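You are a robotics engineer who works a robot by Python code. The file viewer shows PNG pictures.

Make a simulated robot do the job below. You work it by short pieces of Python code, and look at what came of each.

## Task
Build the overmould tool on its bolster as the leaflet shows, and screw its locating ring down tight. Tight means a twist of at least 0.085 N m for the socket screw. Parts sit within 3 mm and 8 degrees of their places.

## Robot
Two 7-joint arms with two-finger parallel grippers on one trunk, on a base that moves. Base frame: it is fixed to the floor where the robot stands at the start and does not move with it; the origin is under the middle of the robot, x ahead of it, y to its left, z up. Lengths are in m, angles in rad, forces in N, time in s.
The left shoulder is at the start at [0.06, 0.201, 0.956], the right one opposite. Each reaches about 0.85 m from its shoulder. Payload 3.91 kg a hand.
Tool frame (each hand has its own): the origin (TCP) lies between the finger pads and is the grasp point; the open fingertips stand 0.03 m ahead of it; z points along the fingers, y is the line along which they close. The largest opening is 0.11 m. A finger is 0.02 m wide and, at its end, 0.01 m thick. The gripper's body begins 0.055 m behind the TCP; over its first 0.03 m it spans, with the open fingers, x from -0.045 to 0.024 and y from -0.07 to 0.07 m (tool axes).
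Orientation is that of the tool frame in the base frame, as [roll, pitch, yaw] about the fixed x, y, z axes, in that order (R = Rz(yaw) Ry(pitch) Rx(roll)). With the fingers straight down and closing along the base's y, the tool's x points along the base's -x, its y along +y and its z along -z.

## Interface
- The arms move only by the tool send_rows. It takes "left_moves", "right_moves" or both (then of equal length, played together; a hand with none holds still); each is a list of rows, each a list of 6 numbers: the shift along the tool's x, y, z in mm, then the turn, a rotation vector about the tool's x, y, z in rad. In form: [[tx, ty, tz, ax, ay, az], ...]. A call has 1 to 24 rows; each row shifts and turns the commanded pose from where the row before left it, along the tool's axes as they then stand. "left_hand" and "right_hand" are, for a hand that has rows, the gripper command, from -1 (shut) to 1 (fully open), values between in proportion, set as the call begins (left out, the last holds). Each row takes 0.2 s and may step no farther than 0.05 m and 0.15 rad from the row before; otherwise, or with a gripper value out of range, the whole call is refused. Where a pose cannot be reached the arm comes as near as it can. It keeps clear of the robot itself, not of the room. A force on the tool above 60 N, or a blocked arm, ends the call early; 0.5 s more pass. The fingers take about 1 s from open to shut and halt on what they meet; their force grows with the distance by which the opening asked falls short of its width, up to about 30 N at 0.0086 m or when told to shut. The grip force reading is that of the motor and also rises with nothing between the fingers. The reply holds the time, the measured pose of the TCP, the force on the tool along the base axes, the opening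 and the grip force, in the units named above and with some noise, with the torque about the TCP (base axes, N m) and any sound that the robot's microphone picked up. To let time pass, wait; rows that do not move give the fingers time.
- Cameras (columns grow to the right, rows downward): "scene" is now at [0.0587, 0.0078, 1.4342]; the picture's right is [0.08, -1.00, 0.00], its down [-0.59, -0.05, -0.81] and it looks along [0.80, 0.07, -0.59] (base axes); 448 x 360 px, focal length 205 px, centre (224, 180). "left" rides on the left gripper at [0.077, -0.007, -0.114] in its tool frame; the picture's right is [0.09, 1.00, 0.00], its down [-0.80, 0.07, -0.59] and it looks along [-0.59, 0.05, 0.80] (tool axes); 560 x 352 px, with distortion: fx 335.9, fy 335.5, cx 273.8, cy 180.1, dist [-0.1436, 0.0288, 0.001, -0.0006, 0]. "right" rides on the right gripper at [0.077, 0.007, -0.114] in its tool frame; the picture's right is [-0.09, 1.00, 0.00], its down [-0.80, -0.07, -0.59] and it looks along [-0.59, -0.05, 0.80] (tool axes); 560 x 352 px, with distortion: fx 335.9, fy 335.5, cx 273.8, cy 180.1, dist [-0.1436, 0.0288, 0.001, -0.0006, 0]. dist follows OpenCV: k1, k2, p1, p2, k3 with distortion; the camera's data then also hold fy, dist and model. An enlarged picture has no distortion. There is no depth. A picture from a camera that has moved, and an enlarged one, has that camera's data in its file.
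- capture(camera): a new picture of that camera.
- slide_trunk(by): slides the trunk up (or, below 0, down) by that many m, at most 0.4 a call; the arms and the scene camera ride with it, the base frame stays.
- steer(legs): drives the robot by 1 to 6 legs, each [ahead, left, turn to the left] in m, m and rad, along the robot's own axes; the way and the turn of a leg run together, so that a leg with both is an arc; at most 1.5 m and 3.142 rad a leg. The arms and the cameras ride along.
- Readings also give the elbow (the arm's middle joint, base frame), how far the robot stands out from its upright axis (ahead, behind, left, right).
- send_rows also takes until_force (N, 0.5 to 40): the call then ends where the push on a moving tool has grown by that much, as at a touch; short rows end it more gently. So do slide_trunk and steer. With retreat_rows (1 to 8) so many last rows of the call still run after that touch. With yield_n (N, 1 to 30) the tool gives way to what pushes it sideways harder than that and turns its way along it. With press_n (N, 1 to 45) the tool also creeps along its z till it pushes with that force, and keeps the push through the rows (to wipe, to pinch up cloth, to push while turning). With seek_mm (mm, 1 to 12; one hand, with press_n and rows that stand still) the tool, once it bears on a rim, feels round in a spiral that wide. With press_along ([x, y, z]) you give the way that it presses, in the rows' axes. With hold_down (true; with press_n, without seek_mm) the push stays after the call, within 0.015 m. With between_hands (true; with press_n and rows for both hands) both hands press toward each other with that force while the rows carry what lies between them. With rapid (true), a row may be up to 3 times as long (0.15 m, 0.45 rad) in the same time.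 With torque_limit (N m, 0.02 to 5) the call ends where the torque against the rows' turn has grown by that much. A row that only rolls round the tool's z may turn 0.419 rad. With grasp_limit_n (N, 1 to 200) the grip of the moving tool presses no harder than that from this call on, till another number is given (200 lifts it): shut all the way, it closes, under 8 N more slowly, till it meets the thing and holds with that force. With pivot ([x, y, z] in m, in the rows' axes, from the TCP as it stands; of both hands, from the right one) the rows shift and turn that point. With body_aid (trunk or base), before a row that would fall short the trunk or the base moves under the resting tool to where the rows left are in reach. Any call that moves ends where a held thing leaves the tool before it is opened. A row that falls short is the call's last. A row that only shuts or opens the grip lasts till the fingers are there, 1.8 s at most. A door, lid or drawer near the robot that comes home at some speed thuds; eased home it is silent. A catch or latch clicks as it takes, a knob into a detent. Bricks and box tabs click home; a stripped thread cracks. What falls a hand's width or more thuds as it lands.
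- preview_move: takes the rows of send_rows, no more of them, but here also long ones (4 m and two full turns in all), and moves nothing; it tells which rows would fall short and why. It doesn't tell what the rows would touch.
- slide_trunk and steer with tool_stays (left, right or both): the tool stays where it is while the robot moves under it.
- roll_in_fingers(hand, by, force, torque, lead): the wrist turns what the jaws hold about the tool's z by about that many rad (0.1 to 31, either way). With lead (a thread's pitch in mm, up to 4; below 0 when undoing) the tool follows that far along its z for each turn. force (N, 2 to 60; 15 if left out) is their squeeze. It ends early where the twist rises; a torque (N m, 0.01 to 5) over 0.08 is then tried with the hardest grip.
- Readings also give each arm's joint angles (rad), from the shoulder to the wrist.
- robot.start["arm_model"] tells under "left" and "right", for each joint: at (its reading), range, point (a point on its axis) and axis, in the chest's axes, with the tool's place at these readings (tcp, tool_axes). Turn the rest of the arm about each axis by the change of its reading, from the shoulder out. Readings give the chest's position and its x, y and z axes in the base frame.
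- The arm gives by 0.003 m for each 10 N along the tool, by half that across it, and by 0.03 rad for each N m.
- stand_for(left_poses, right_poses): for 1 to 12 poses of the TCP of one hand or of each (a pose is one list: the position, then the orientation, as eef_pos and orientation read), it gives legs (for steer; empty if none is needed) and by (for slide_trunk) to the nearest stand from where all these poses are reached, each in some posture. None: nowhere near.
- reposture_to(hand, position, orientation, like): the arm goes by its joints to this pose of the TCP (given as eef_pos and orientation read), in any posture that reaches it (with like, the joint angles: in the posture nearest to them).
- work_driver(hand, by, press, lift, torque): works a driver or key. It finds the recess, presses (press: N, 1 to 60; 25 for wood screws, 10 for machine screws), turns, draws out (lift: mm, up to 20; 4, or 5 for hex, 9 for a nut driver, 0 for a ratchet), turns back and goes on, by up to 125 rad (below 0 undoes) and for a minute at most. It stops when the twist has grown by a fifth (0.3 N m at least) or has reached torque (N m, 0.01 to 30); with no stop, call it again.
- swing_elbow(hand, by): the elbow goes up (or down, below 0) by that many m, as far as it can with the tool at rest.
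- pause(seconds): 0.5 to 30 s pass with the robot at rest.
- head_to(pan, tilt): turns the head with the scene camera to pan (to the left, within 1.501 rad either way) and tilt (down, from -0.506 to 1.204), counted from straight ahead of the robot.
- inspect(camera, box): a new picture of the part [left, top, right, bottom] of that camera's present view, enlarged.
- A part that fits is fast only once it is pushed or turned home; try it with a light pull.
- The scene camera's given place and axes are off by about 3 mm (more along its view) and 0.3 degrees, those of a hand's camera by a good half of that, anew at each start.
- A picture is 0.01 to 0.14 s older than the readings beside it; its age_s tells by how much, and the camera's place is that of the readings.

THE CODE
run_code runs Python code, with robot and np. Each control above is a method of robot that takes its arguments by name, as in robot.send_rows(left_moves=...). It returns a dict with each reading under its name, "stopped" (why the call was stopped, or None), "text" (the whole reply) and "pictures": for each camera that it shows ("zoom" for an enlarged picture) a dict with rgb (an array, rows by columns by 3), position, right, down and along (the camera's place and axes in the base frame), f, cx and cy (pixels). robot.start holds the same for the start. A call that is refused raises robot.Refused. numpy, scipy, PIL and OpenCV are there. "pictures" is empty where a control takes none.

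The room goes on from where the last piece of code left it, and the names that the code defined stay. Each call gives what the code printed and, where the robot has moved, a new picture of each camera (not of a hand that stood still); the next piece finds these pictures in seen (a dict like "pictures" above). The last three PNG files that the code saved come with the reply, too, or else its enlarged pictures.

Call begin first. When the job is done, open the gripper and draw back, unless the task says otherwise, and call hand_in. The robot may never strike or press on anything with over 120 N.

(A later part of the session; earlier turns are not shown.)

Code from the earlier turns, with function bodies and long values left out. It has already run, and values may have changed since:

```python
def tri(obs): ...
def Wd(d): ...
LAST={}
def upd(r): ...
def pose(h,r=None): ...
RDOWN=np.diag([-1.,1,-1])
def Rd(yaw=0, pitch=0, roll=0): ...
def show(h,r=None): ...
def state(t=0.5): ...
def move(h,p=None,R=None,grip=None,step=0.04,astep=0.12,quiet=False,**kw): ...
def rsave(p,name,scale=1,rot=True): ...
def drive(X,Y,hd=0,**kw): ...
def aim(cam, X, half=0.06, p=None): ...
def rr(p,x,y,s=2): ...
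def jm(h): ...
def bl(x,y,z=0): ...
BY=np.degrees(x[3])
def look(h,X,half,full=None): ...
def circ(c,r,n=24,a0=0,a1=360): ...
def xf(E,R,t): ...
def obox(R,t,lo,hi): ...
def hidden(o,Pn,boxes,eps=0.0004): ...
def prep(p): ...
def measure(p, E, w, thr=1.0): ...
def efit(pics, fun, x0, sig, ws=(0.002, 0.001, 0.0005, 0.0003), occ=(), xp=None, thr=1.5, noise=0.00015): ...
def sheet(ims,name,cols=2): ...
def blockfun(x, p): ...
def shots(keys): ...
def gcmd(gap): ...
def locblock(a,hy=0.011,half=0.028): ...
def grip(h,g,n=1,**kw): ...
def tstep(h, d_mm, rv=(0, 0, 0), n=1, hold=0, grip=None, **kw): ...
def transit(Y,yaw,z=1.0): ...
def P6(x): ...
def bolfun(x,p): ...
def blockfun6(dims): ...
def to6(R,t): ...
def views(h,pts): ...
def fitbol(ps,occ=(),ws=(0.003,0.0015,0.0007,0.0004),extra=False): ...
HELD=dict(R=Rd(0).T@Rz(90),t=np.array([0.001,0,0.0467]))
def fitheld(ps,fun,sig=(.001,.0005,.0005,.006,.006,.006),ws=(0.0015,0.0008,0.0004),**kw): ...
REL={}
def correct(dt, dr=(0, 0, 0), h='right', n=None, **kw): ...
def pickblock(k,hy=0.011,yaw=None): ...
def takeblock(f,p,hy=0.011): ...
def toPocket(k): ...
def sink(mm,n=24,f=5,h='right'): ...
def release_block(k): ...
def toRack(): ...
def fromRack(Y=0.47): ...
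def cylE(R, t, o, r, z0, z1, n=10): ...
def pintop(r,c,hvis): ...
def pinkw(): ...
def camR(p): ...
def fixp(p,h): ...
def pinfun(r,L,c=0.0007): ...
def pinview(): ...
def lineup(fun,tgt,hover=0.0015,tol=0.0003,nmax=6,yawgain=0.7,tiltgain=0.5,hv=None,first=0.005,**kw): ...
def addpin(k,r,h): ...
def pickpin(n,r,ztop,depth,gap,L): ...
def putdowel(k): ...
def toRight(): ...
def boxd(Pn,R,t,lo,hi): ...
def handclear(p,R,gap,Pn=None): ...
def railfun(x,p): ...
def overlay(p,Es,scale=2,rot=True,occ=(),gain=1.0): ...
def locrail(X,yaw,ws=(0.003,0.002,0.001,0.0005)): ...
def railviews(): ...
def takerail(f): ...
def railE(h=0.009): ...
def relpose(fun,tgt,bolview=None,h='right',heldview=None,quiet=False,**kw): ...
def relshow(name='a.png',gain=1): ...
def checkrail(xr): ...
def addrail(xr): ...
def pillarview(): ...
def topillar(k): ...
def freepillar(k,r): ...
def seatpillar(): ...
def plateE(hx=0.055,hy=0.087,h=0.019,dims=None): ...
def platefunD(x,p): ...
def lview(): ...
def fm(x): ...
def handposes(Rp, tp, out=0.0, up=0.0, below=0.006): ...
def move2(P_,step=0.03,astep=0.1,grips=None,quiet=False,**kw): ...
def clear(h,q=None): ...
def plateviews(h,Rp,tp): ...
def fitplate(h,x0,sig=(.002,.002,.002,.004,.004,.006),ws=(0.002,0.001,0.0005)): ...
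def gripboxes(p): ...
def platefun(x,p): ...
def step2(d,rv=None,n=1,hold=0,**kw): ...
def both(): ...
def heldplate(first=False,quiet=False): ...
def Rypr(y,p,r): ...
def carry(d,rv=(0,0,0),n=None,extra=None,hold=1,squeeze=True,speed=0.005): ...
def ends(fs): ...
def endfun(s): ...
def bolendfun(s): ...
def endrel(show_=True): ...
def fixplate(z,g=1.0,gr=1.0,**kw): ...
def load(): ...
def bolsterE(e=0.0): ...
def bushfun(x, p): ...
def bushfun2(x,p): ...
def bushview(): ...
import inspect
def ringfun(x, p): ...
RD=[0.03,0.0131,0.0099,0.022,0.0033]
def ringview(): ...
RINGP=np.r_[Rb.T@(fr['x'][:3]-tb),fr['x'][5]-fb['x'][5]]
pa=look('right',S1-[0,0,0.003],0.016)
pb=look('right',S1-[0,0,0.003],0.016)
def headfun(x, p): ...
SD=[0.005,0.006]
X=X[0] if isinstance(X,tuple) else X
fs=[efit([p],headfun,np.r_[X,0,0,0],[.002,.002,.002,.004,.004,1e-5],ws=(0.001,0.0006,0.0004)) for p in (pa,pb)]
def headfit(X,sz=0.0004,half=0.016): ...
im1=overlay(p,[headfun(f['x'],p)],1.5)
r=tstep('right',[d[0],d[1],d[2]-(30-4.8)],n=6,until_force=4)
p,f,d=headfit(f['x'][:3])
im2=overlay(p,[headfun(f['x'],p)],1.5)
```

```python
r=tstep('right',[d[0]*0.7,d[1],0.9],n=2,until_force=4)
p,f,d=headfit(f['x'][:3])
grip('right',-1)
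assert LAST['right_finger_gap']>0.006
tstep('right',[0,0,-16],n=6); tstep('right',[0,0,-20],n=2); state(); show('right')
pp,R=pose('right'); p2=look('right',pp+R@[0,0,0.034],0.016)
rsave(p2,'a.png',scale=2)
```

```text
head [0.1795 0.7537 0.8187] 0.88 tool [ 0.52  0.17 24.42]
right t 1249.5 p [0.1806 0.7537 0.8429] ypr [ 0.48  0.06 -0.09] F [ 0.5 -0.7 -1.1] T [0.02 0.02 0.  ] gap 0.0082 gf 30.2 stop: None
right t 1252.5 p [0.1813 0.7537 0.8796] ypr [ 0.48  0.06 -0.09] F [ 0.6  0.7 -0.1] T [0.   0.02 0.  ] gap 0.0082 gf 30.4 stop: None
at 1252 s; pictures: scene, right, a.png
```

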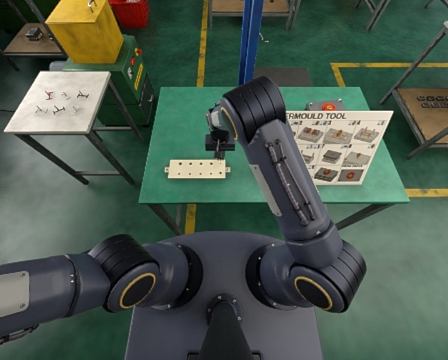

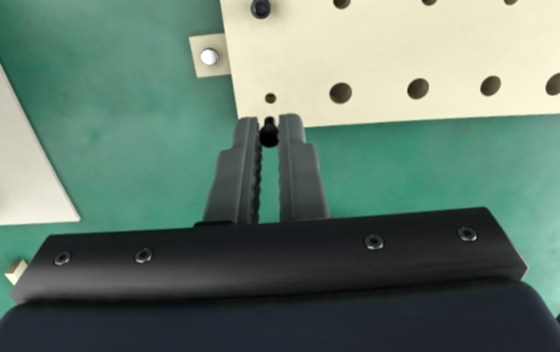

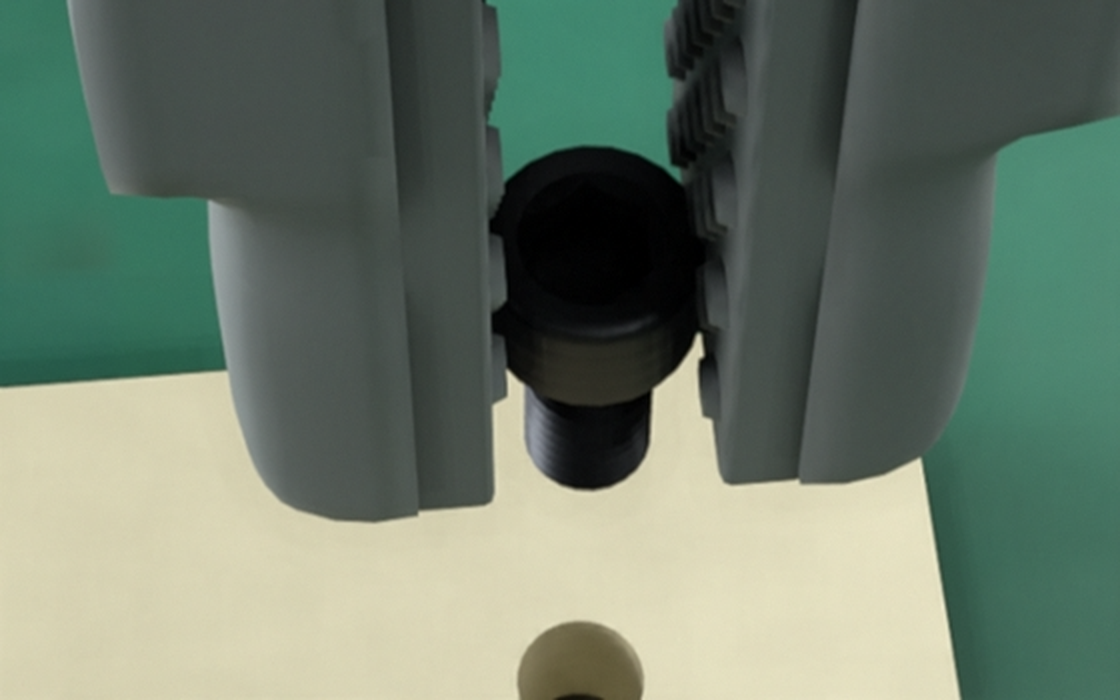

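```python
def screwfun(x,p):  # origin: centre of the tip
    L=x[6] if len(x)>6 else SL
    R,t=P6(x); r,hh=SD; rs=0.003
    S_,a=cylE(R,t,p['position'],rs,0.001,0.005,10)
    E=[S_,circ([0,0,0.0004],rs-0.0001,14,a-60,a+60),circ([0,0,L+hh-0.0003],r-0.0001,12,a+135,a+225),circ([0,0,L],r,6,a-62,a-40),circ([0,0,L],r,6,a+40,a+62)]
    return xf(np.vstack(E),R,t),[]
SL=0.012
pp,R=p2['tp'],p2['tR']
x0=np.r_[to6(R@RDOWN,pp+R@[0.0005,0,0.0244+0.006+SL]),SL]
f=efit([p2],screwfun,x0,[.001,.001,.003,.003,.003,1e-5,.003],ws=(0.0015,0.0008,0.0004))
print(R.T@(f['x'][:3]-pp)*1000,f['x'][3:],f['inl'],f['sd'])
overlay(p2,[screwfun(f['x'],p2)],2).save('a.png')
ps_=aim('scene',pp+R@[0,0,0.034],0.02); rsave(ps_,'b.png',scale=2,rot=False)
```

```text
[ 0.4626 -0.0346 42.6935] [-0.0006 -0.0001  0.0084  0.0134] 1.0 [0.0006 0.0001 0.0013 0.0029 0.003  0.     0.0003]
at 1252 s; pictures: a.png, b.png
```

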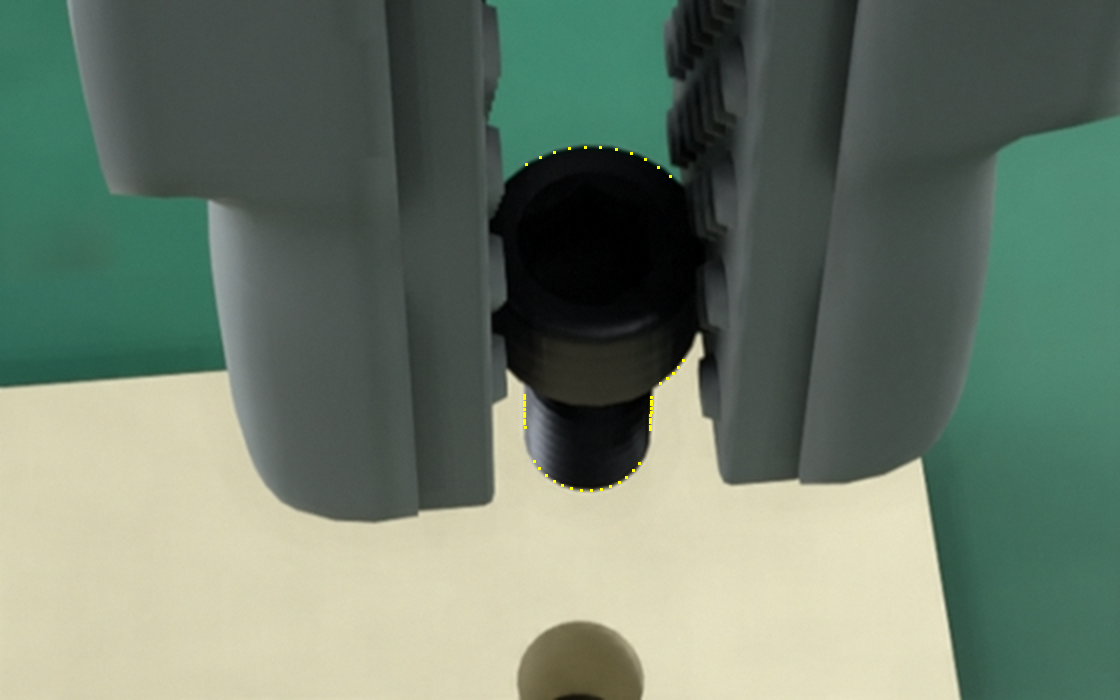

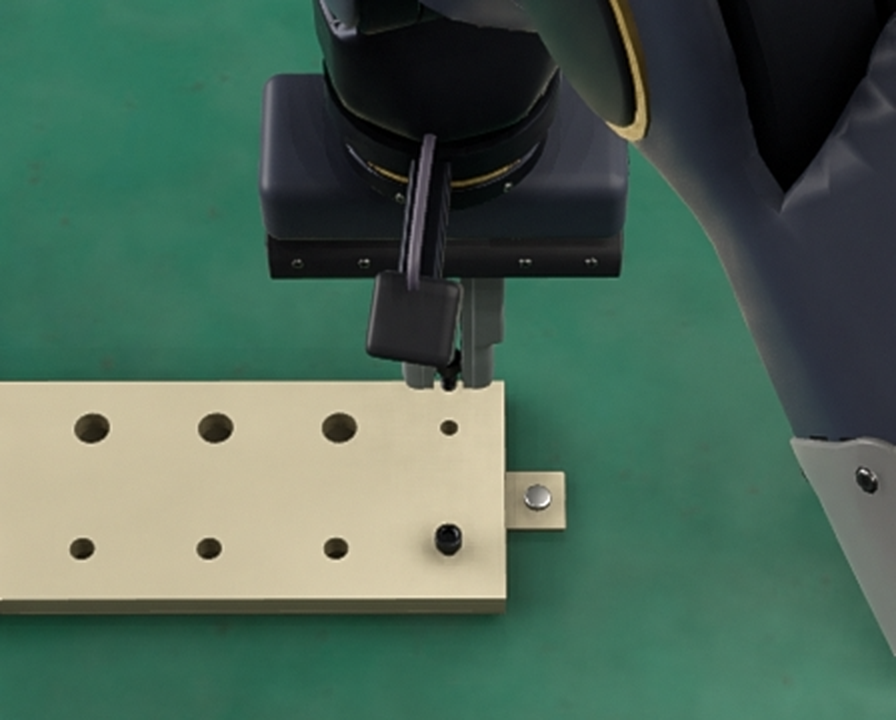

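```python
SL=0.0135
HELD['R']=RDOWN.copy(); HELD['t']=np.array([0.0005,0,0.0430])
move('right',[0.18,0.7537,1.02],None,quiet=True); move('right',[0.179,0.84,1.02],Rd(0,0),quiet=True)
state(); jm('right')
drive(-0.33,0.62)
lf=aim('scene',np.array([0.105,0.43,0.85]),0.09); rsave(lf,'a.png',scale=2.5,rot=False)
```

```text
right q [-0.887, 1.114, -0.534, 1.148, 0.206, 1.155, 0.478] elbow [-0.0752  0.7071  1.3568] {'upper': 0.368, 'fore': 0.244, 'fing': 0.226, 'body': 0.181, 'wrist': 0.216, 'cam': 0.227} chest 1.1314
base [-0.3279  0.6204  0.004 ] stop: None
at 1257 s; pictures: scene, right, left, a.png
```

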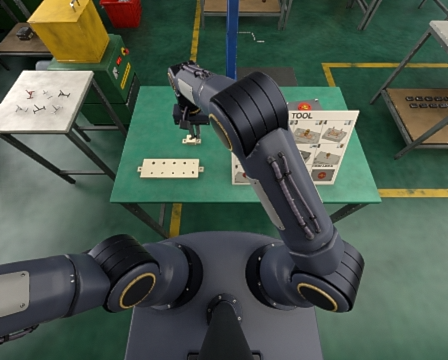

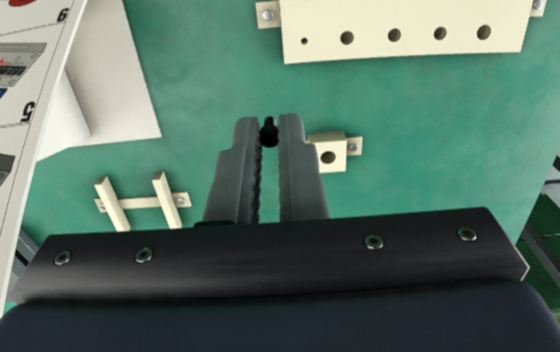

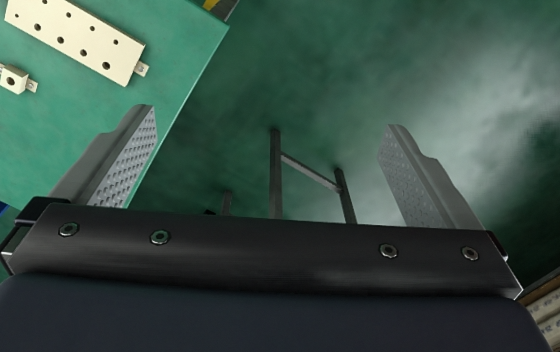

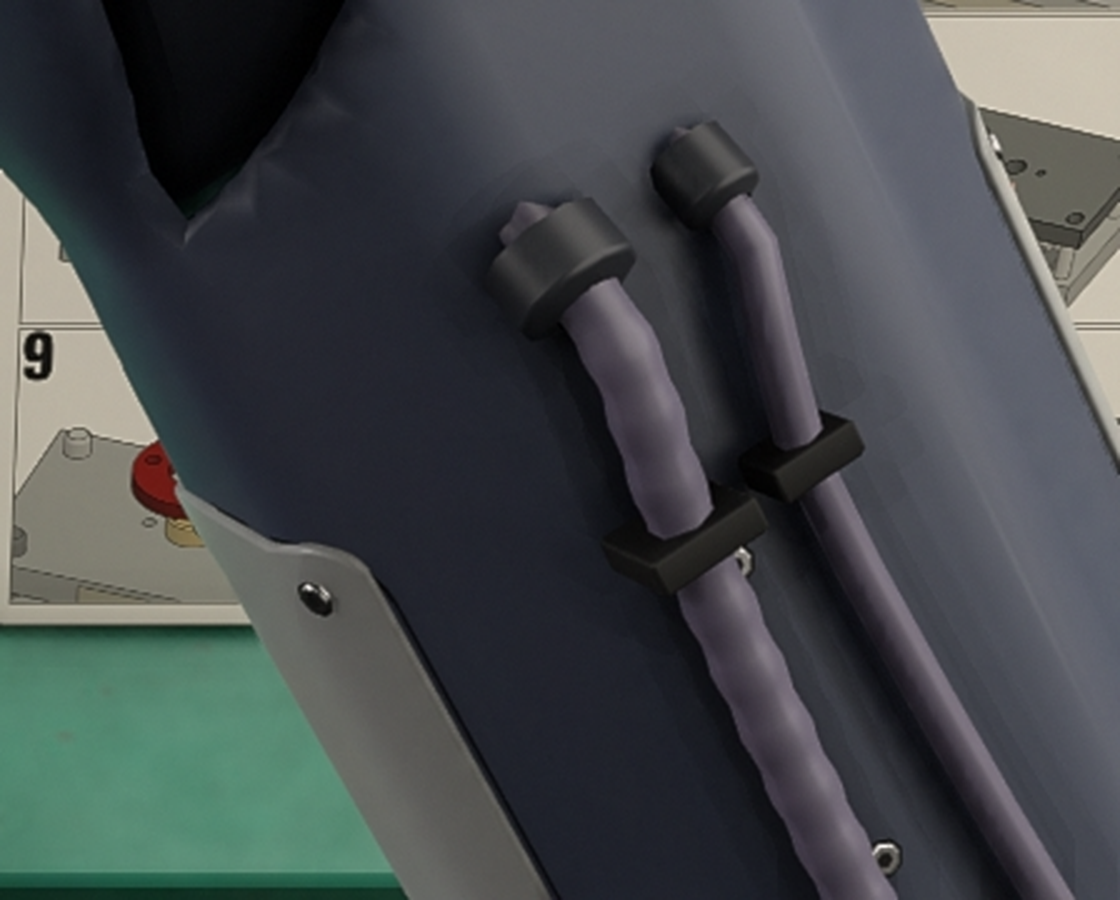

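```python
drive(-0.33,0.735)
fromRack(0.47)
c=bl(0,0.022,0.04)
move('right',[c[0],c[1],c[2]+0.043+0.02],Rd(BY,0)); state(); jm('right')
def screwbox(x,p):
    E,_=screwfun(x,p); R,t=P6(x)
    return E,[obox(R,t,[-.0021,-.0021,0.001],[.0021,.0021,SL]),obox(R,t,[-.0035,-.0035,SL+0.0005],[.0035,.0035,SL+0.0055])]
def ringfun2(x,p):
    R,t=P6(x); ro,ri,hh,dh,rh=RD; S_,a=cylE(R,t,p['position'],ro,0.001,hh-0.001,4)
    E=[S_,circ([0,0,hh],ro,60),circ([0,0,0],ro,20,a-60,a+60),circ([0,dh,hh],rh,16),circ([0,-dh,hh],rh,16),circ([0,0,0.014],0.0114,24)]
    return xf(np.vstack(E),R,t),[obox(R,t,[-.009,-.009,0.001],[.009,.009,0.013])]
def ringfit(ps,occ=()):
    x0=np.r_[bl(RINGP[0],RINGP[1],0.03),0,0,np.radians(BY)+RINGP[3]]
    return efit(ps,ringfun2,x0,[.002,.002,.001,.003,.003,.02],ws=(0.0025,0.0015,0.0008,0.0004),occ=occ)
def screwrel(s):
    state(); pp,R=pose('right')
    ps=views('right',[(pp+R@[0,0,0.034],0.014),(bl(0,0,0.038),0.036)])
    fh=fitheld(ps[:1],screwfun,sig=(.001,.0005,.0002,.02,.01,1e-5),ws=(0.001,0.0006,0.0003))
    Rh,th=P6(fh['x']); occ=[obox(Rh,th,[-.0035,-.0035,-0.0005],[.0035,.0035,SL]),obox(Rh,th,[-.0055,-.0055,SL],[.0055,.0055,SL+0.006])]
    fr=ringfit(ps,occ); Rb,tb=P6(fr['x'])
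    t=Rb.T@(th-tb)-[0,s*0.022,RD[2]]; r=to6(Rb.T@Rh,t)[3:]
    REL.update(ps=ps,fh=fh,fb=fr,t=t,r=r,Rb=Rb,th=th,occ=occ)
    print('off mm',np.round(t*1000,2),'deg',np.round(np.degrees(r),2),'| held',np.round(fh['tt']*1000,2),fh['n'],round(fh['inl'],2),'| ring',np.round((tb-bl(0,0,.03))*1000,1),round(np.degrees(fr['x'][5]),1),fr['n'],round(fr['inl'],2),'F',np.round(Wd(LAST['right_force']),1))
    return t,r
def screwshow():
    sheet([overlay(p,[ringfun2(REL['fb']['x'],p),screwfun(REL['fh']['x'],p)],1.5) for p in REL['ps']],'a.png',2)
t,r=screwrel(1); screwshow()
```

```text
base [-0.3296  0.7329 -0.003 ] stop: None
base [-0.0839  0.7369 -0.001 ] stop: None
base [-0.0879  0.4691  0.    ] stop: None
right q [-0.421, 0.829, -0.597, 1.436, 0.098, 0.97, -0.066] elbow [0.1976 0.2831 1.3791] {'upper': 0.177, 'fore': 0.186, 'fing': 0.212, 'body': 0.193, 'wrist': 0.183, 'cam': 0.122} chest 1.1321
right t 1274.1 p [0.4483 0.2651 0.9336] ypr [ 9.13  0.06 -0.15] F [0.5 0.4 0. ] T [ 0.   -0.01  0.03] gap 0.0082 gf 29.2 stop: None
right q [-0.332, 0.916, -0.524, 1.489, 0.079, 0.805, -0.22] elbow [0.2228 0.2783 1.3569] {'upper': 0.162, 'fore': 0.148, 'fing': 0.199, 'body': 0.176, 'wrist': 0.16, 'cam': 0.108} chest 1.1321
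off mm [-0.72 -0.05 21.01] deg [-0.01 -0.04 -0.02] | held [ 0.35 -0.05 42.99] 48 1.0 | ring [-1.1  0.5 -0.6] 9.2 147 0.86 F [-0.4  0.2 -0.4]
at 1275 s; pictures: scene, right, left, a.png
```

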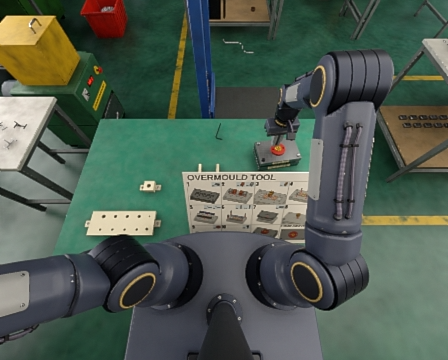

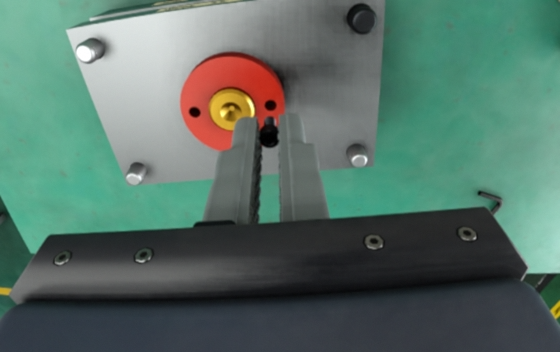

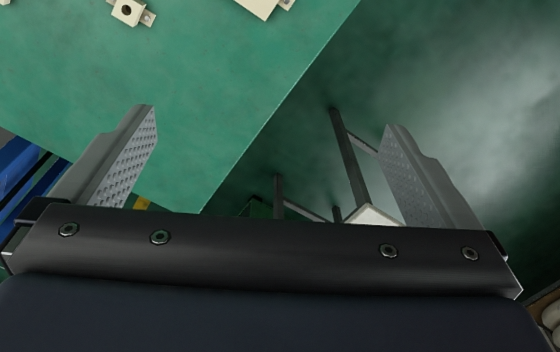

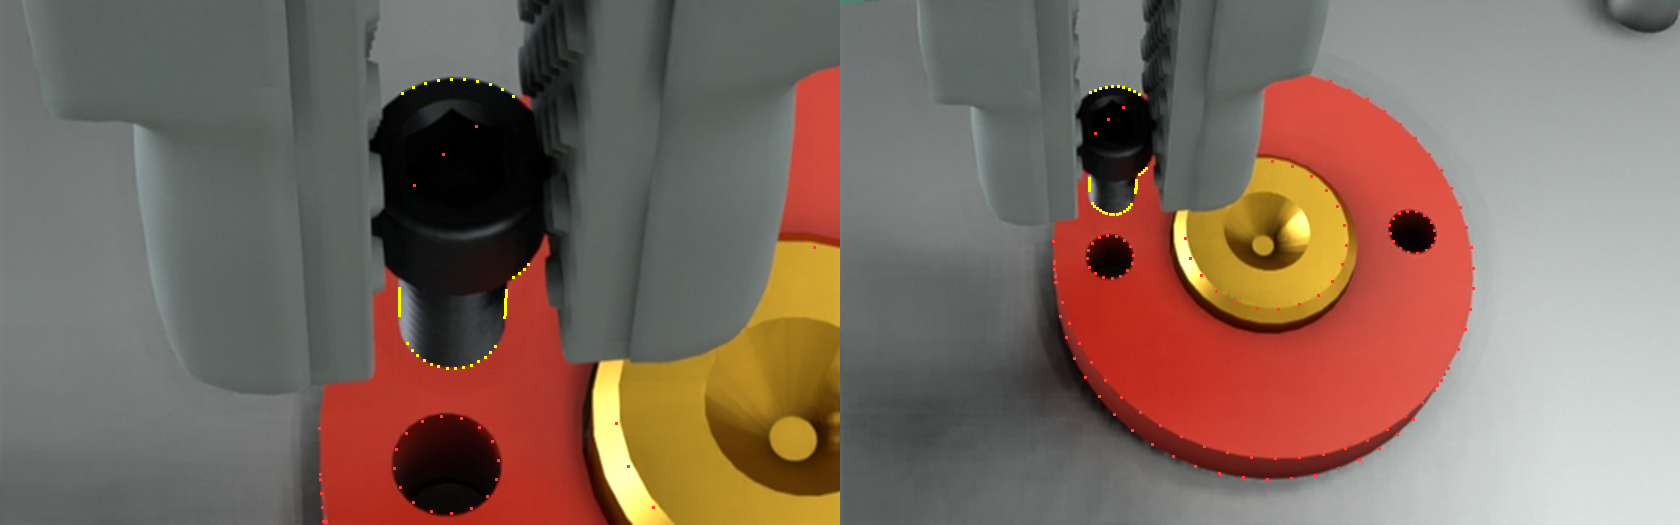

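```python
def screwline(s,hover=0.0013,tol=0.00022,nmax=7):
    t,r=screwrel(s); correct(-t+[0,0,0.005])
    for i in range(nmax):
        t,r=screwrel(s)
        if np.abs(t[:2]).max()<tol and t[2]<hover+0.001: break
        correct(-t*[0.65,0.65,0]+[0,0,max(min(hover-t[2],0.0005),-0.002)])
    else: t,r=screwrel(s)
    return t,r
t,r=screwline(1); screwshow()
if np.abs(t[:2]).max()<0.0004:
    s=sink(t[2]*1000+6.5,n=12,f=3)
    t,r=screwrel(1)
    rsave(REL['ps'][1],'b.png',scale=2)
```

```text
off mm [-0.76 -0.09 21.02] deg [ 0.01 -0.04 -0.03] | held [ 0.34 -0.05 42.99] 48 1.0 | ring [-1.1  0.5 -0.6] 9.2 147 0.88 F [-0.3  0.3 -0.5]
off mm [ 0.05 -0.33  5.28] deg [ 0.07  0.18 -0.16] | held [ 0.43  0.   42.98] 50 1.0 | ring [-0.1  0.4 -0.5] 9.3 118 0.86 F [ 0.4 -0.1 -0.8]
off mm [-0.14 -0.32  3.08] deg [ 0.06  0.2  -0.15] | held [ 0.43 -0.04 42.98] 49 1.0 | ring [ 0.1  0.9 -0.7] 9.3 114 0.88 F [-0.1 -0.1  0.5]
off mm [-0.14  0.43  1.47] deg [ 0.04  0.18 -0.15] | held [ 0.45 -0.05 42.98] 49 1.0 | ring [-0.9 -0.5 -0.6] 9.3 104 0.88 F [-0.2  0.3  0. ]
off mm [-0.09  0.43  1.46] deg [ 0.07  0.2  -0.12] | held [ 0.44 -0.02 42.98] 49 1.0 | ring [-0.9 -0.4 -0.6] 9.3 109 0.89 F [ 0.4 -0.  -0.1]
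off mm [-0.29  0.19  0.93] deg [ 0.04  0.21 -0.15] | held [ 0.44 -0.04 42.98] 48 1.0 | ring [-0.1 -0.1  0.1] 9.3 103 0.88 F [ 0.1 -0.4  0.1]
off mm [ 0.61 -0.23  1.24] deg [ 0.09  0.21 -0.13] | held [ 0.43 -0.02 42.98] 49 1.0 | ring [-0.2  1.   0.1] 9.3 108 0.87 F [0.3 0.6 0.1]
off mm [ 0.46 -0.5   1.64] deg [ 0.08  0.22 -0.13] | held [ 0.43 -0.02 42.98] 49 1.0 | ring [-0.3  1.   0. ] 9.3 108 0.87 F [0.  0.5 0. ]
off mm [-0.48  0.37  0.99] deg [ 0.05  0.12 -0.14] | held [ 0.45 -0.04 42.98] 49 1.0 | ring [-0.6  0.1 -0.6] 9.2 100 0.88 F [ 0.6 -0.4  0. ]
at 1284 s; pictures: scene, right, a.png
```

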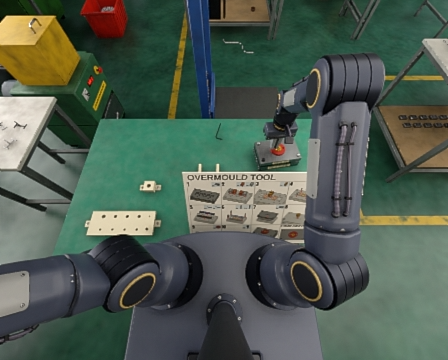

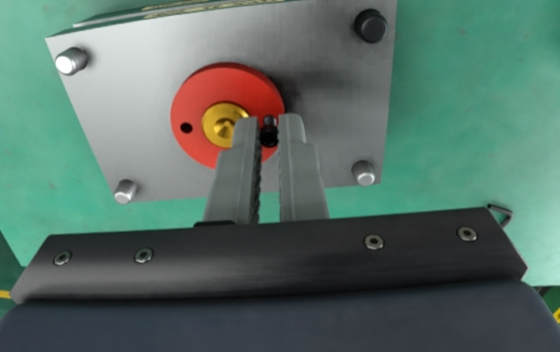

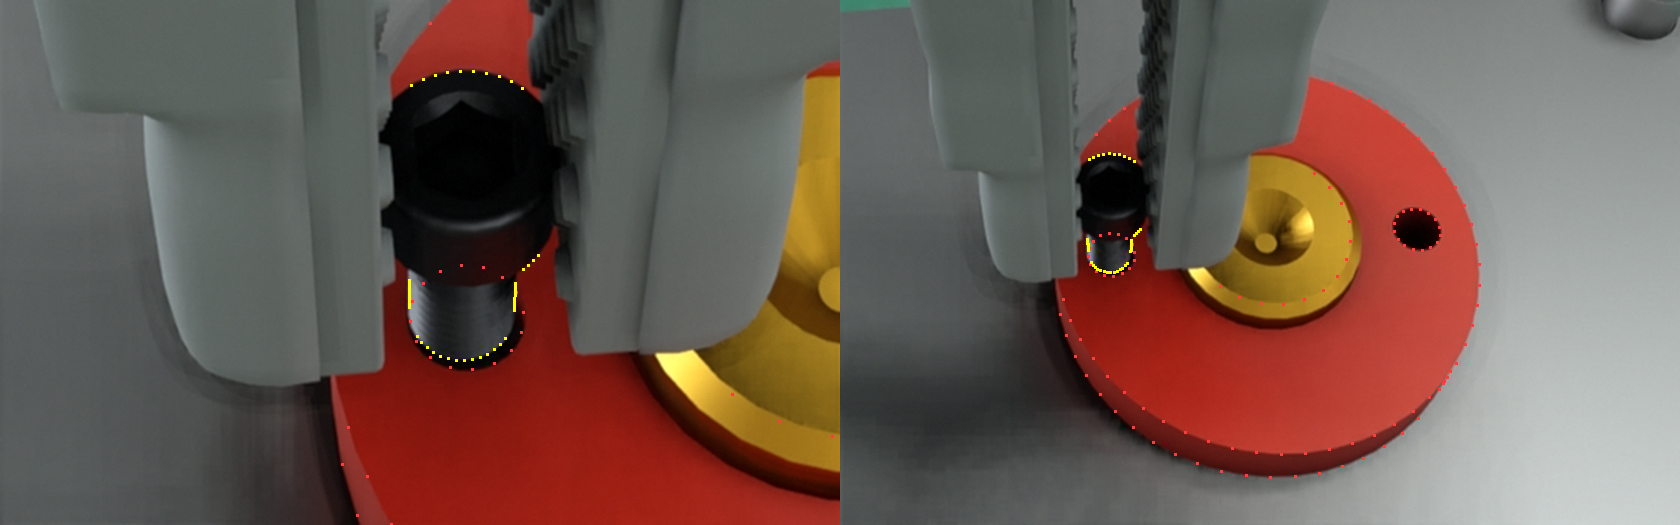

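```python
def fine(s,hover=0.0013,tol=0.00028,n=8,g=0.45):
    t,r=screwrel(s)
    for i in range(n):
        if np.hypot(*t[:2])<tol: break
        correct(-t*[g,g,0]+[0,0,np.clip(hover-t[2],-0.001,0.0003)*0.5]); t,r=screwrel(s)
    return t,r
t,r=fine(1)
if np.hypot(*t[:2])<0.00045:
    s=sink(t[2]*1000+6.5,n=12,f=3)
    t,r=screwrel(1)
    rsave(REL['ps'][1],'b.png',scale=2)
```

```text
off mm [-0.46  0.35  0.98] deg [ 0.05  0.12 -0.14] | held [ 0.45 -0.04 42.98] 49 1.0 | ring [-0.6  0.  -0.6] 9.2 101 0.88 F [ 0.4 -0.1 -0.1]
off mm [ 0.38 -0.07  1.38] deg [ 0.05  0.15 -0.15] | held [ 0.44 -0.04 42.98] 49 1.0 | ring [ 0.2  0.2 -0.7] 9.3 107 0.88 F [-0.2 -0.5  0.4]
off mm [ 0.38 -0.06  1.43] deg [ 0.05  0.16 -0.15] | held [ 0.45 -0.03 42.98] 48 1.0 | ring [ 0.2  0.1 -0.7] 9.3 108 0.89 F [-0.8  0.2  0.7]
off mm [-0.78 -0.16  0.88] deg [ 0.05  0.16 -0.11] | held [ 0.45 -0.04 42.98] 48 1.0 | ring [-0.1 -0.1 -0.3] 9.2 103 0.89 F [ 0.6  0.  -0.3]
off mm [-0.78 -0.15  0.86] deg [ 0.09  0.15 -0.12] | held [ 0.44 -0.04 42.98] 49 1.0 | ring [-0.1 -0.1 -0.3] 9.3 103 0.87 F [-0.1  0.1  2.1]
off mm [0.26 0.46 1.27] deg [ 0.06  0.2  -0.16] | held [ 0.45 -0.04 42.98] 49 1.0 | ring [0.2 1.  0. ] 9.3 107 0.89 F [ 0.4 -0.2  0.3]
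off mm [0.27 0.44 1.28] deg [ 0.06  0.21 -0.15] | held [ 0.45 -0.04 42.98] 49 1.0 | ring [0.2 1.  0.1] 9.3 107 0.89 F [-0.6 -0.1 -0.4]
off mm [0.27 0.45 1.28] deg [ 0.07  0.2  -0.15] | held [ 0.45 -0.04 42.98] 49 1.0 | ring [0.2 1.  0.1] 9.3 107 0.89 F [ 0.5  1.1 -0.4]
off mm [0.27 0.45 1.28] deg [ 0.06  0.2  -0.15] | held [ 0.45 -0.04 42.98] 49 1.0 | ring [0.2 1.  0.1] 9.3 107 0.89 F [ 0.8 -0.2 -1. ]
at 1291 s; pictures: scene, 2124_zoom.png, 2128_zoom.png, 2129_zoom.png
```

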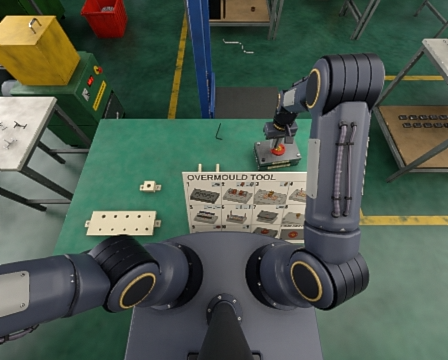

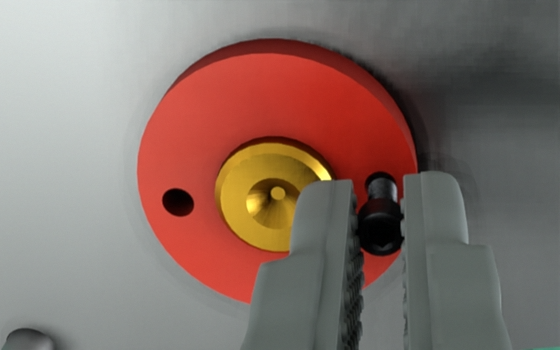

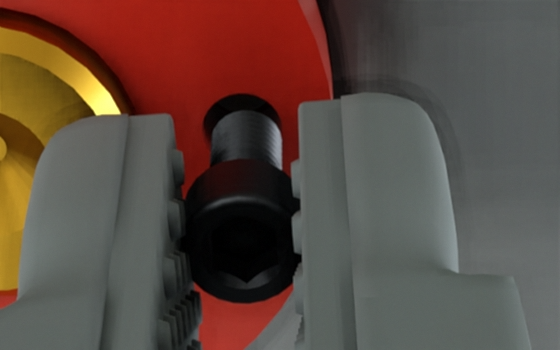

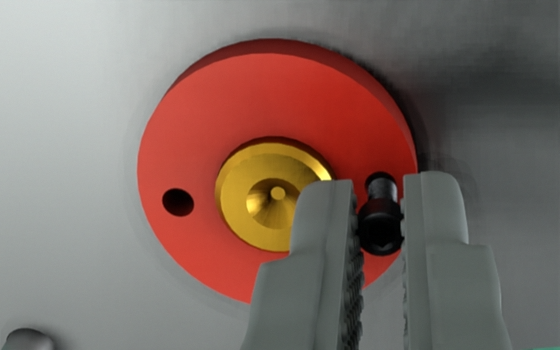

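```python
s=sink(t[2]*1000+6.5,n=12,f=3)
t,r=screwrel(1)
rsave(REL['ps'][1],'b.png',scale=2)
```

```text
sank 7.8 of 7.8 F [0.1 0.2 0.3] 
off mm [ 0.31 -0.68 -6.15] deg [ 0.24 -0.08 -0.62] | held [ 0.37 -0.01 43.  ] 37 0.95 | ring [-0.6  0.4 -0.1] 9.8 105 0.87 F [ 0.6  0.2 -0.9]
at 1295 s; pictures: scene, right, b.png
```

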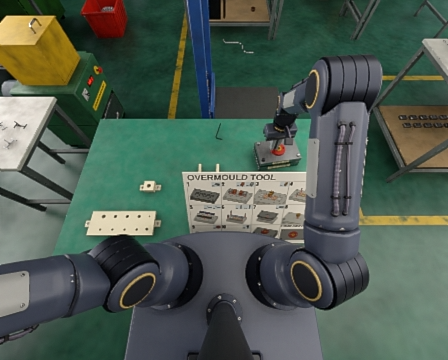

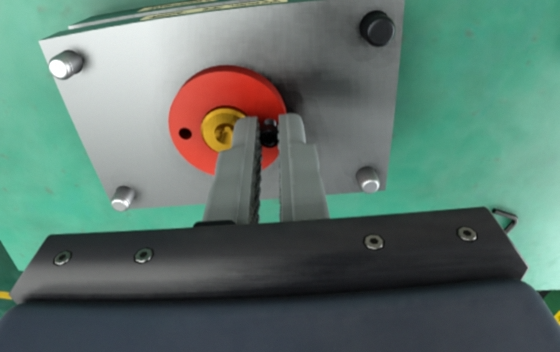

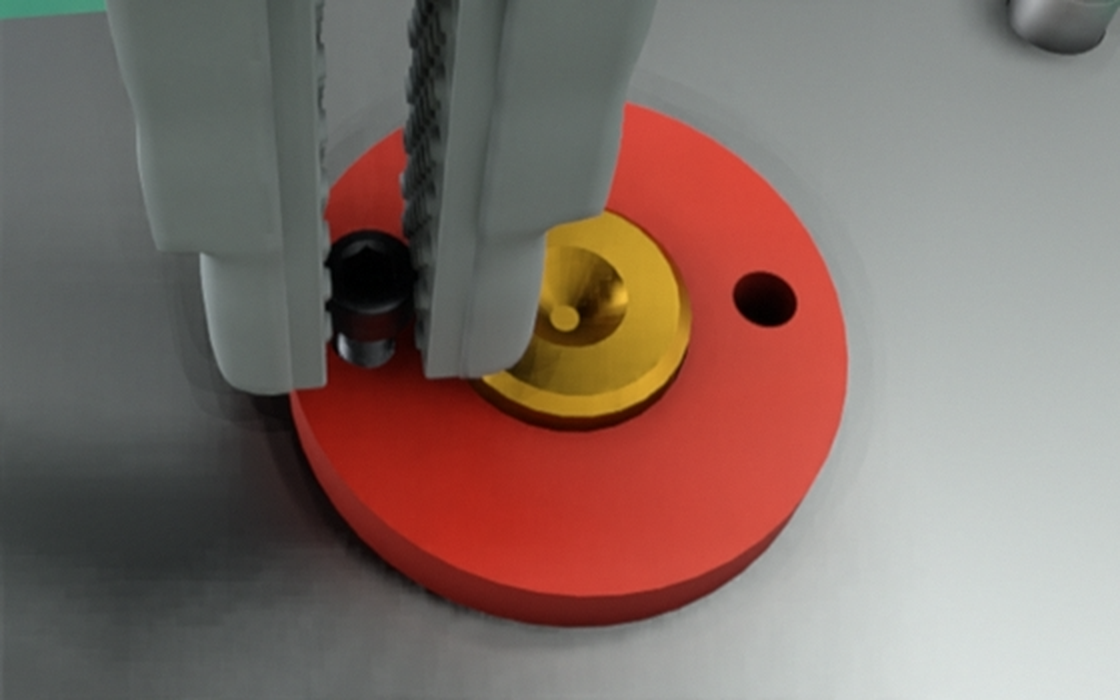

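```python
s=sink(1.8,n=4,f=3)
t,r=screwrel(1)
grip('right',gcmd(0.02))
def headrel(s,zguess,show_=True,sz=0.0015):
    state(); ps=views('right',[(bl(0,s*0.022,0.04+zguess-0.004),0.014),(bl(0,0,0.038),0.036)])
    fr=ringfit(ps); Rb,tb=P6(fr['x'])
    X=tb+Rb@[0,s*0.022,RD[2]+zguess]
    f=efit(ps[:1],headfun,np.r_[X,0,0,0],[.0003,.0005,sz,.02,.02,1e-5],ws=(0.0018,0.001,0.0006,0.0004))
    t=Rb.T@(f['x'][:3]-tb)-[0,s*0.022,RD[2]]; p=ps[0]; d=p['tR'].T@(f['x'][:3]-p['tp'])*1000
    print('head top over hole mm',np.round(t*1000,2),'tilt',np.round(np.degrees(f['x'][3:5]),1),round(f['inl'],2),'| in tool',np.round(d,2),'| ring yaw',round(np.degrees(fr['x'][5]),1),round(fr['inl'],2))
    REL.update(ps=ps,fb=fr,fh=f,Rb=Rb,th=f['x'][:3],tb=tb)
    if show_: sheet([overlay(p,[ringfun2(fr['x'],p),headfun(f['x'],p)],1.5) for p in ps],'a.png',2)
    return t,d
t,d=headrel(1,0.0095)
```

```text
sank 1.8 of 1.8 F [ 0.3 -0.3  0. ] 
off mm [ 0.46 -0.29 -7.44] deg [ 0.11 -0.11 -0.65] | held [ 0.35 -0.05 43.  ] 34 0.85 | ring [-0.4  0.4 -0.3] 9.8 104 0.85 F [ 0.3  0.5 -0.2]
right t 1298.1 p [0.4507 0.265  0.9045] ypr [ 9.13 -0.11 -0.03] F [ 0.8 -1.   0.4] T [0.   0.   0.02] gap 0.0205 gf 0.0 stop: None
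head top over hole mm [ 0.22 -0.16 10.15] tilt [-0.1 -0.5] 0.75 | in tool [ 0.51  0.3  24.87] | ring yaw 9.8 0.88
at 1299 s; pictures: scene, right, a.png
```

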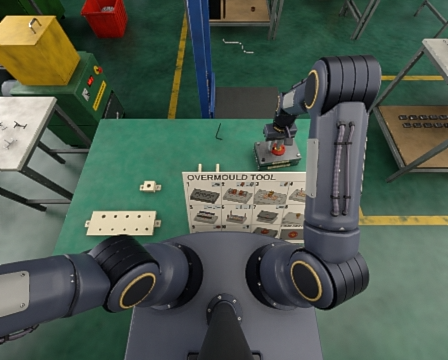

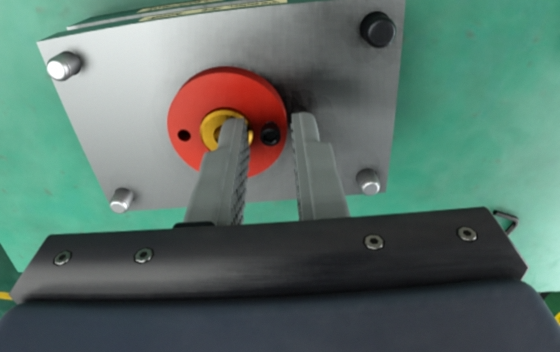

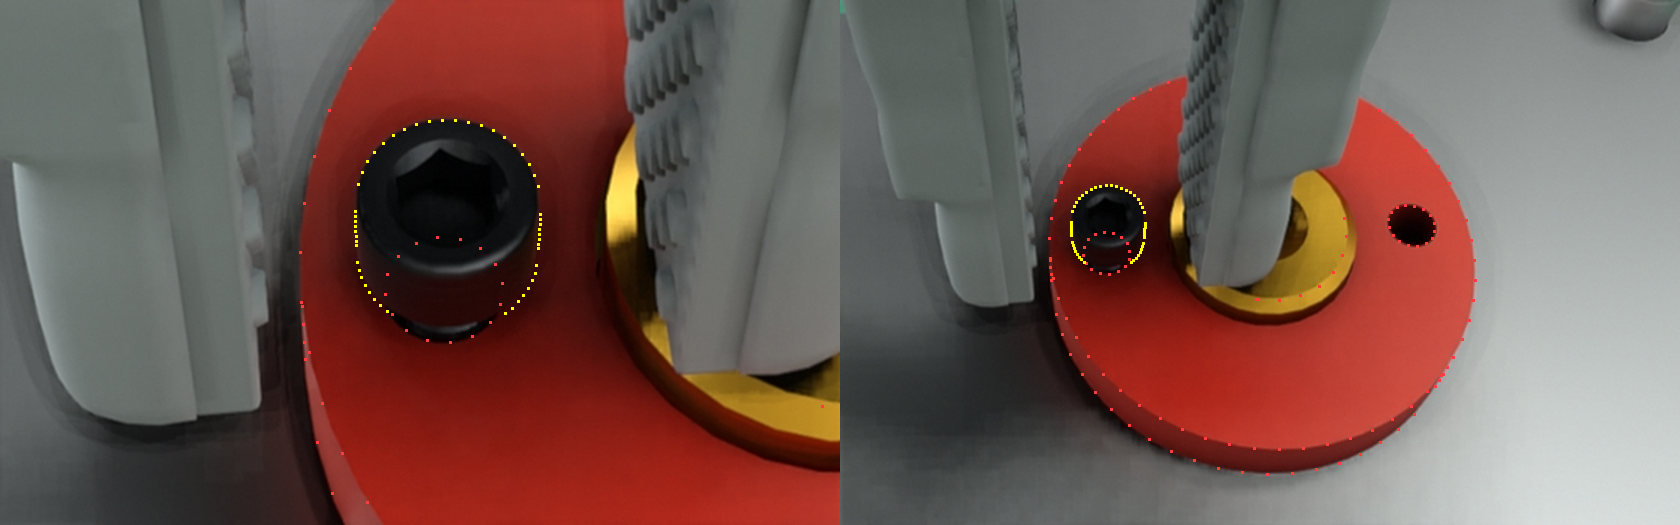

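```python
tstep('right',[d[0]*0.7,d[1]*0.7,-1.0],n=2)
t,d=headrel(1,0.010,False)
r=upd(robot.roll_in_fingers(hand='right',by=6.3,force=10,lead=1.0)); print(r['text'])
state(); show('right'); jm('right')
t,d=headrel(1,0.0095)
```

```text
head top over hole mm [ 0.19 -0.18 10.21] tilt [-0.2 -0.5] 0.73 | in tool [ 0.46 -0.19 26.16] | ring yaw 9.9 0.86
t: 1317.8
left_eef_pos: [1.102, 0.6687, 1.2785]
left_orientation: [-3.137, 0.005, 2.737]
left_force: [0.3, -0.4, 0.5]
left_mean force: [0.08, 0.02, 0.14]
left_ft_torque: [-0.02, 0.0, -0.02]
left_finger_gap: 0.1094
left_grasp_force: 0.1
left_joint angles: [-0.627, -0.314, -0.894, 1.395, -0.597, 1.798, 0.08]
left_elbow: [0.8313, 0.8114, 1.412]
right_eef_pos: [0.7165, 0.0164, 0.9056]
right_orientation: [-3.138, 0.002, -0.783]
right_force: [0.5, 0.2, 0.4]
right_mean force: [-0.38, -0.25, -0.32]
right_ft_torque: [0.02, 0.0, 0.01]
right_finger_gap: 0.0148
right_grasp_force: 0.1
right_joint angles: [-0.56, 1.19, -1.009, 1.482, 0.742, 0.899, 2.501]
right_elbow: [0.6782, 0.2568, 1.3083]
trunk travel left (down, up): [-0.577, 0.013]
robot x, y, heading: [0.5528, 0.5686, -0.922]
stands out: [0.643, 0.287, 0.565, 0.296]
chest position: [0.5539, 0.5689, 1.1312]
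chest axes: [[0.6035, -0.7974, -0.0015], [0.7974, 0.6035, -0.001], [0.0017, -0.0006, 1.0]]
head pan, tilt: [0.002, 1.101]
stops so far: 1
fingers rolled: 6.301
strokes: 3
right t 1318.3 p [0.451  0.2661 0.9057] ypr [-172.04    0.11   -0.21] F [ 1.1  0.1 -0.1] T [0.03 0.01 0.  ] gap 0.0148 gf 0.0 stop: None
right q [-0.56, 1.19, -1.009, 1.482, 0.742, 0.899, 2.501] elbow [0.2363 0.3808 1.3083] {'upper': 0.138, 'fore': 0.125, 'fing': 0.187, 'body': 0.167, 'wrist': 0.162, 'cam': 0.214} chest 1.1311
head top over hole mm [ 0.16 -0.13  6.4 ] tilt [ 0.1 -0.2] 0.66 | in tool [-0.17  0.3  29.51] | ring yaw 9.2 0.78
at 1319 s; pictures: scene, right, a.png
```

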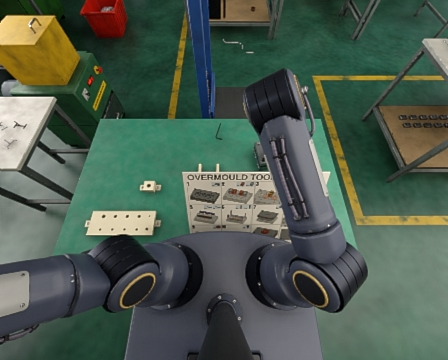

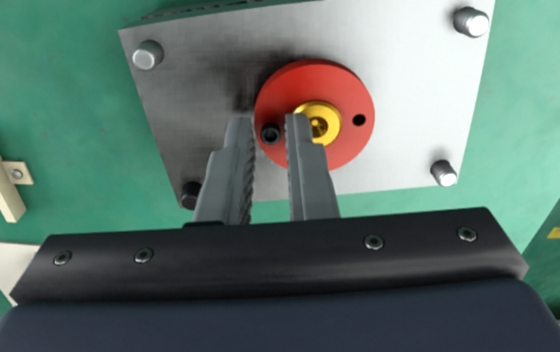

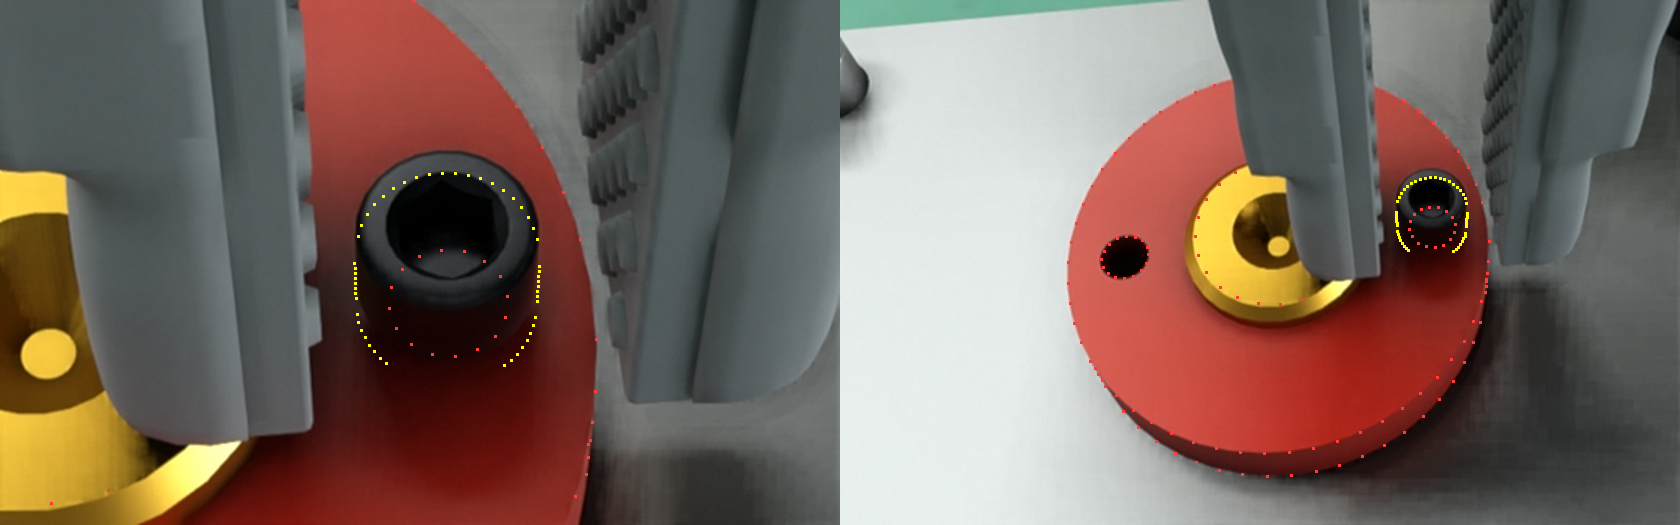

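```python
grip('right',gcmd(0.024))
tstep('right',[0,0,-6],n=2)
tstep('right',[0,0,0],rv=(0,0,-181.3),n=12); state(); show('right'); jm('right')
t,d=headrel(1,0.009)
t,d=headrel(1,0.009,sz=0.001)
```

```text
right t 1320.0 p [0.4494 0.2659 0.9067] ypr [-172.04    0.11   -0.15] F [-0.2 -0.8  0. ] T [ 0.   -0.03 -0.02] gap 0.0237 gf 0.0 stop: None
right t 1324.0 p [0.4509 0.2658 0.9123] ypr [ 9.25 -0.29  0.21] F [0.6 0.6 0.9] T [ 0.01 -0.02  0.01] gap 0.0237 gf 0.1 stop: None
right q [-0.19, 0.922, -0.321, 1.48, -0.133, 0.771, -0.075] elbow [0.236  0.2482 1.3404] {'upper': 0.155, 'fore': 0.137, 'fing': 0.187, 'body': 0.178, 'wrist': 0.161, 'cam': 0.109} chest 1.1326
head top over hole mm [ 0.19 -0.12  9.26] tilt [-0.4 -0.5] 0.6 | in tool [ 0.64 -0.24 32.89] | ring yaw 9.9 0.83
head top over hole mm [ 0.2  -0.13  9.22] tilt [-0.3 -0.5] 0.62 | in tool [ 0.64 -0.26 32.96] | ring yaw 9.9 0.82
at 1325 s; pictures: scene, right, a.png
```

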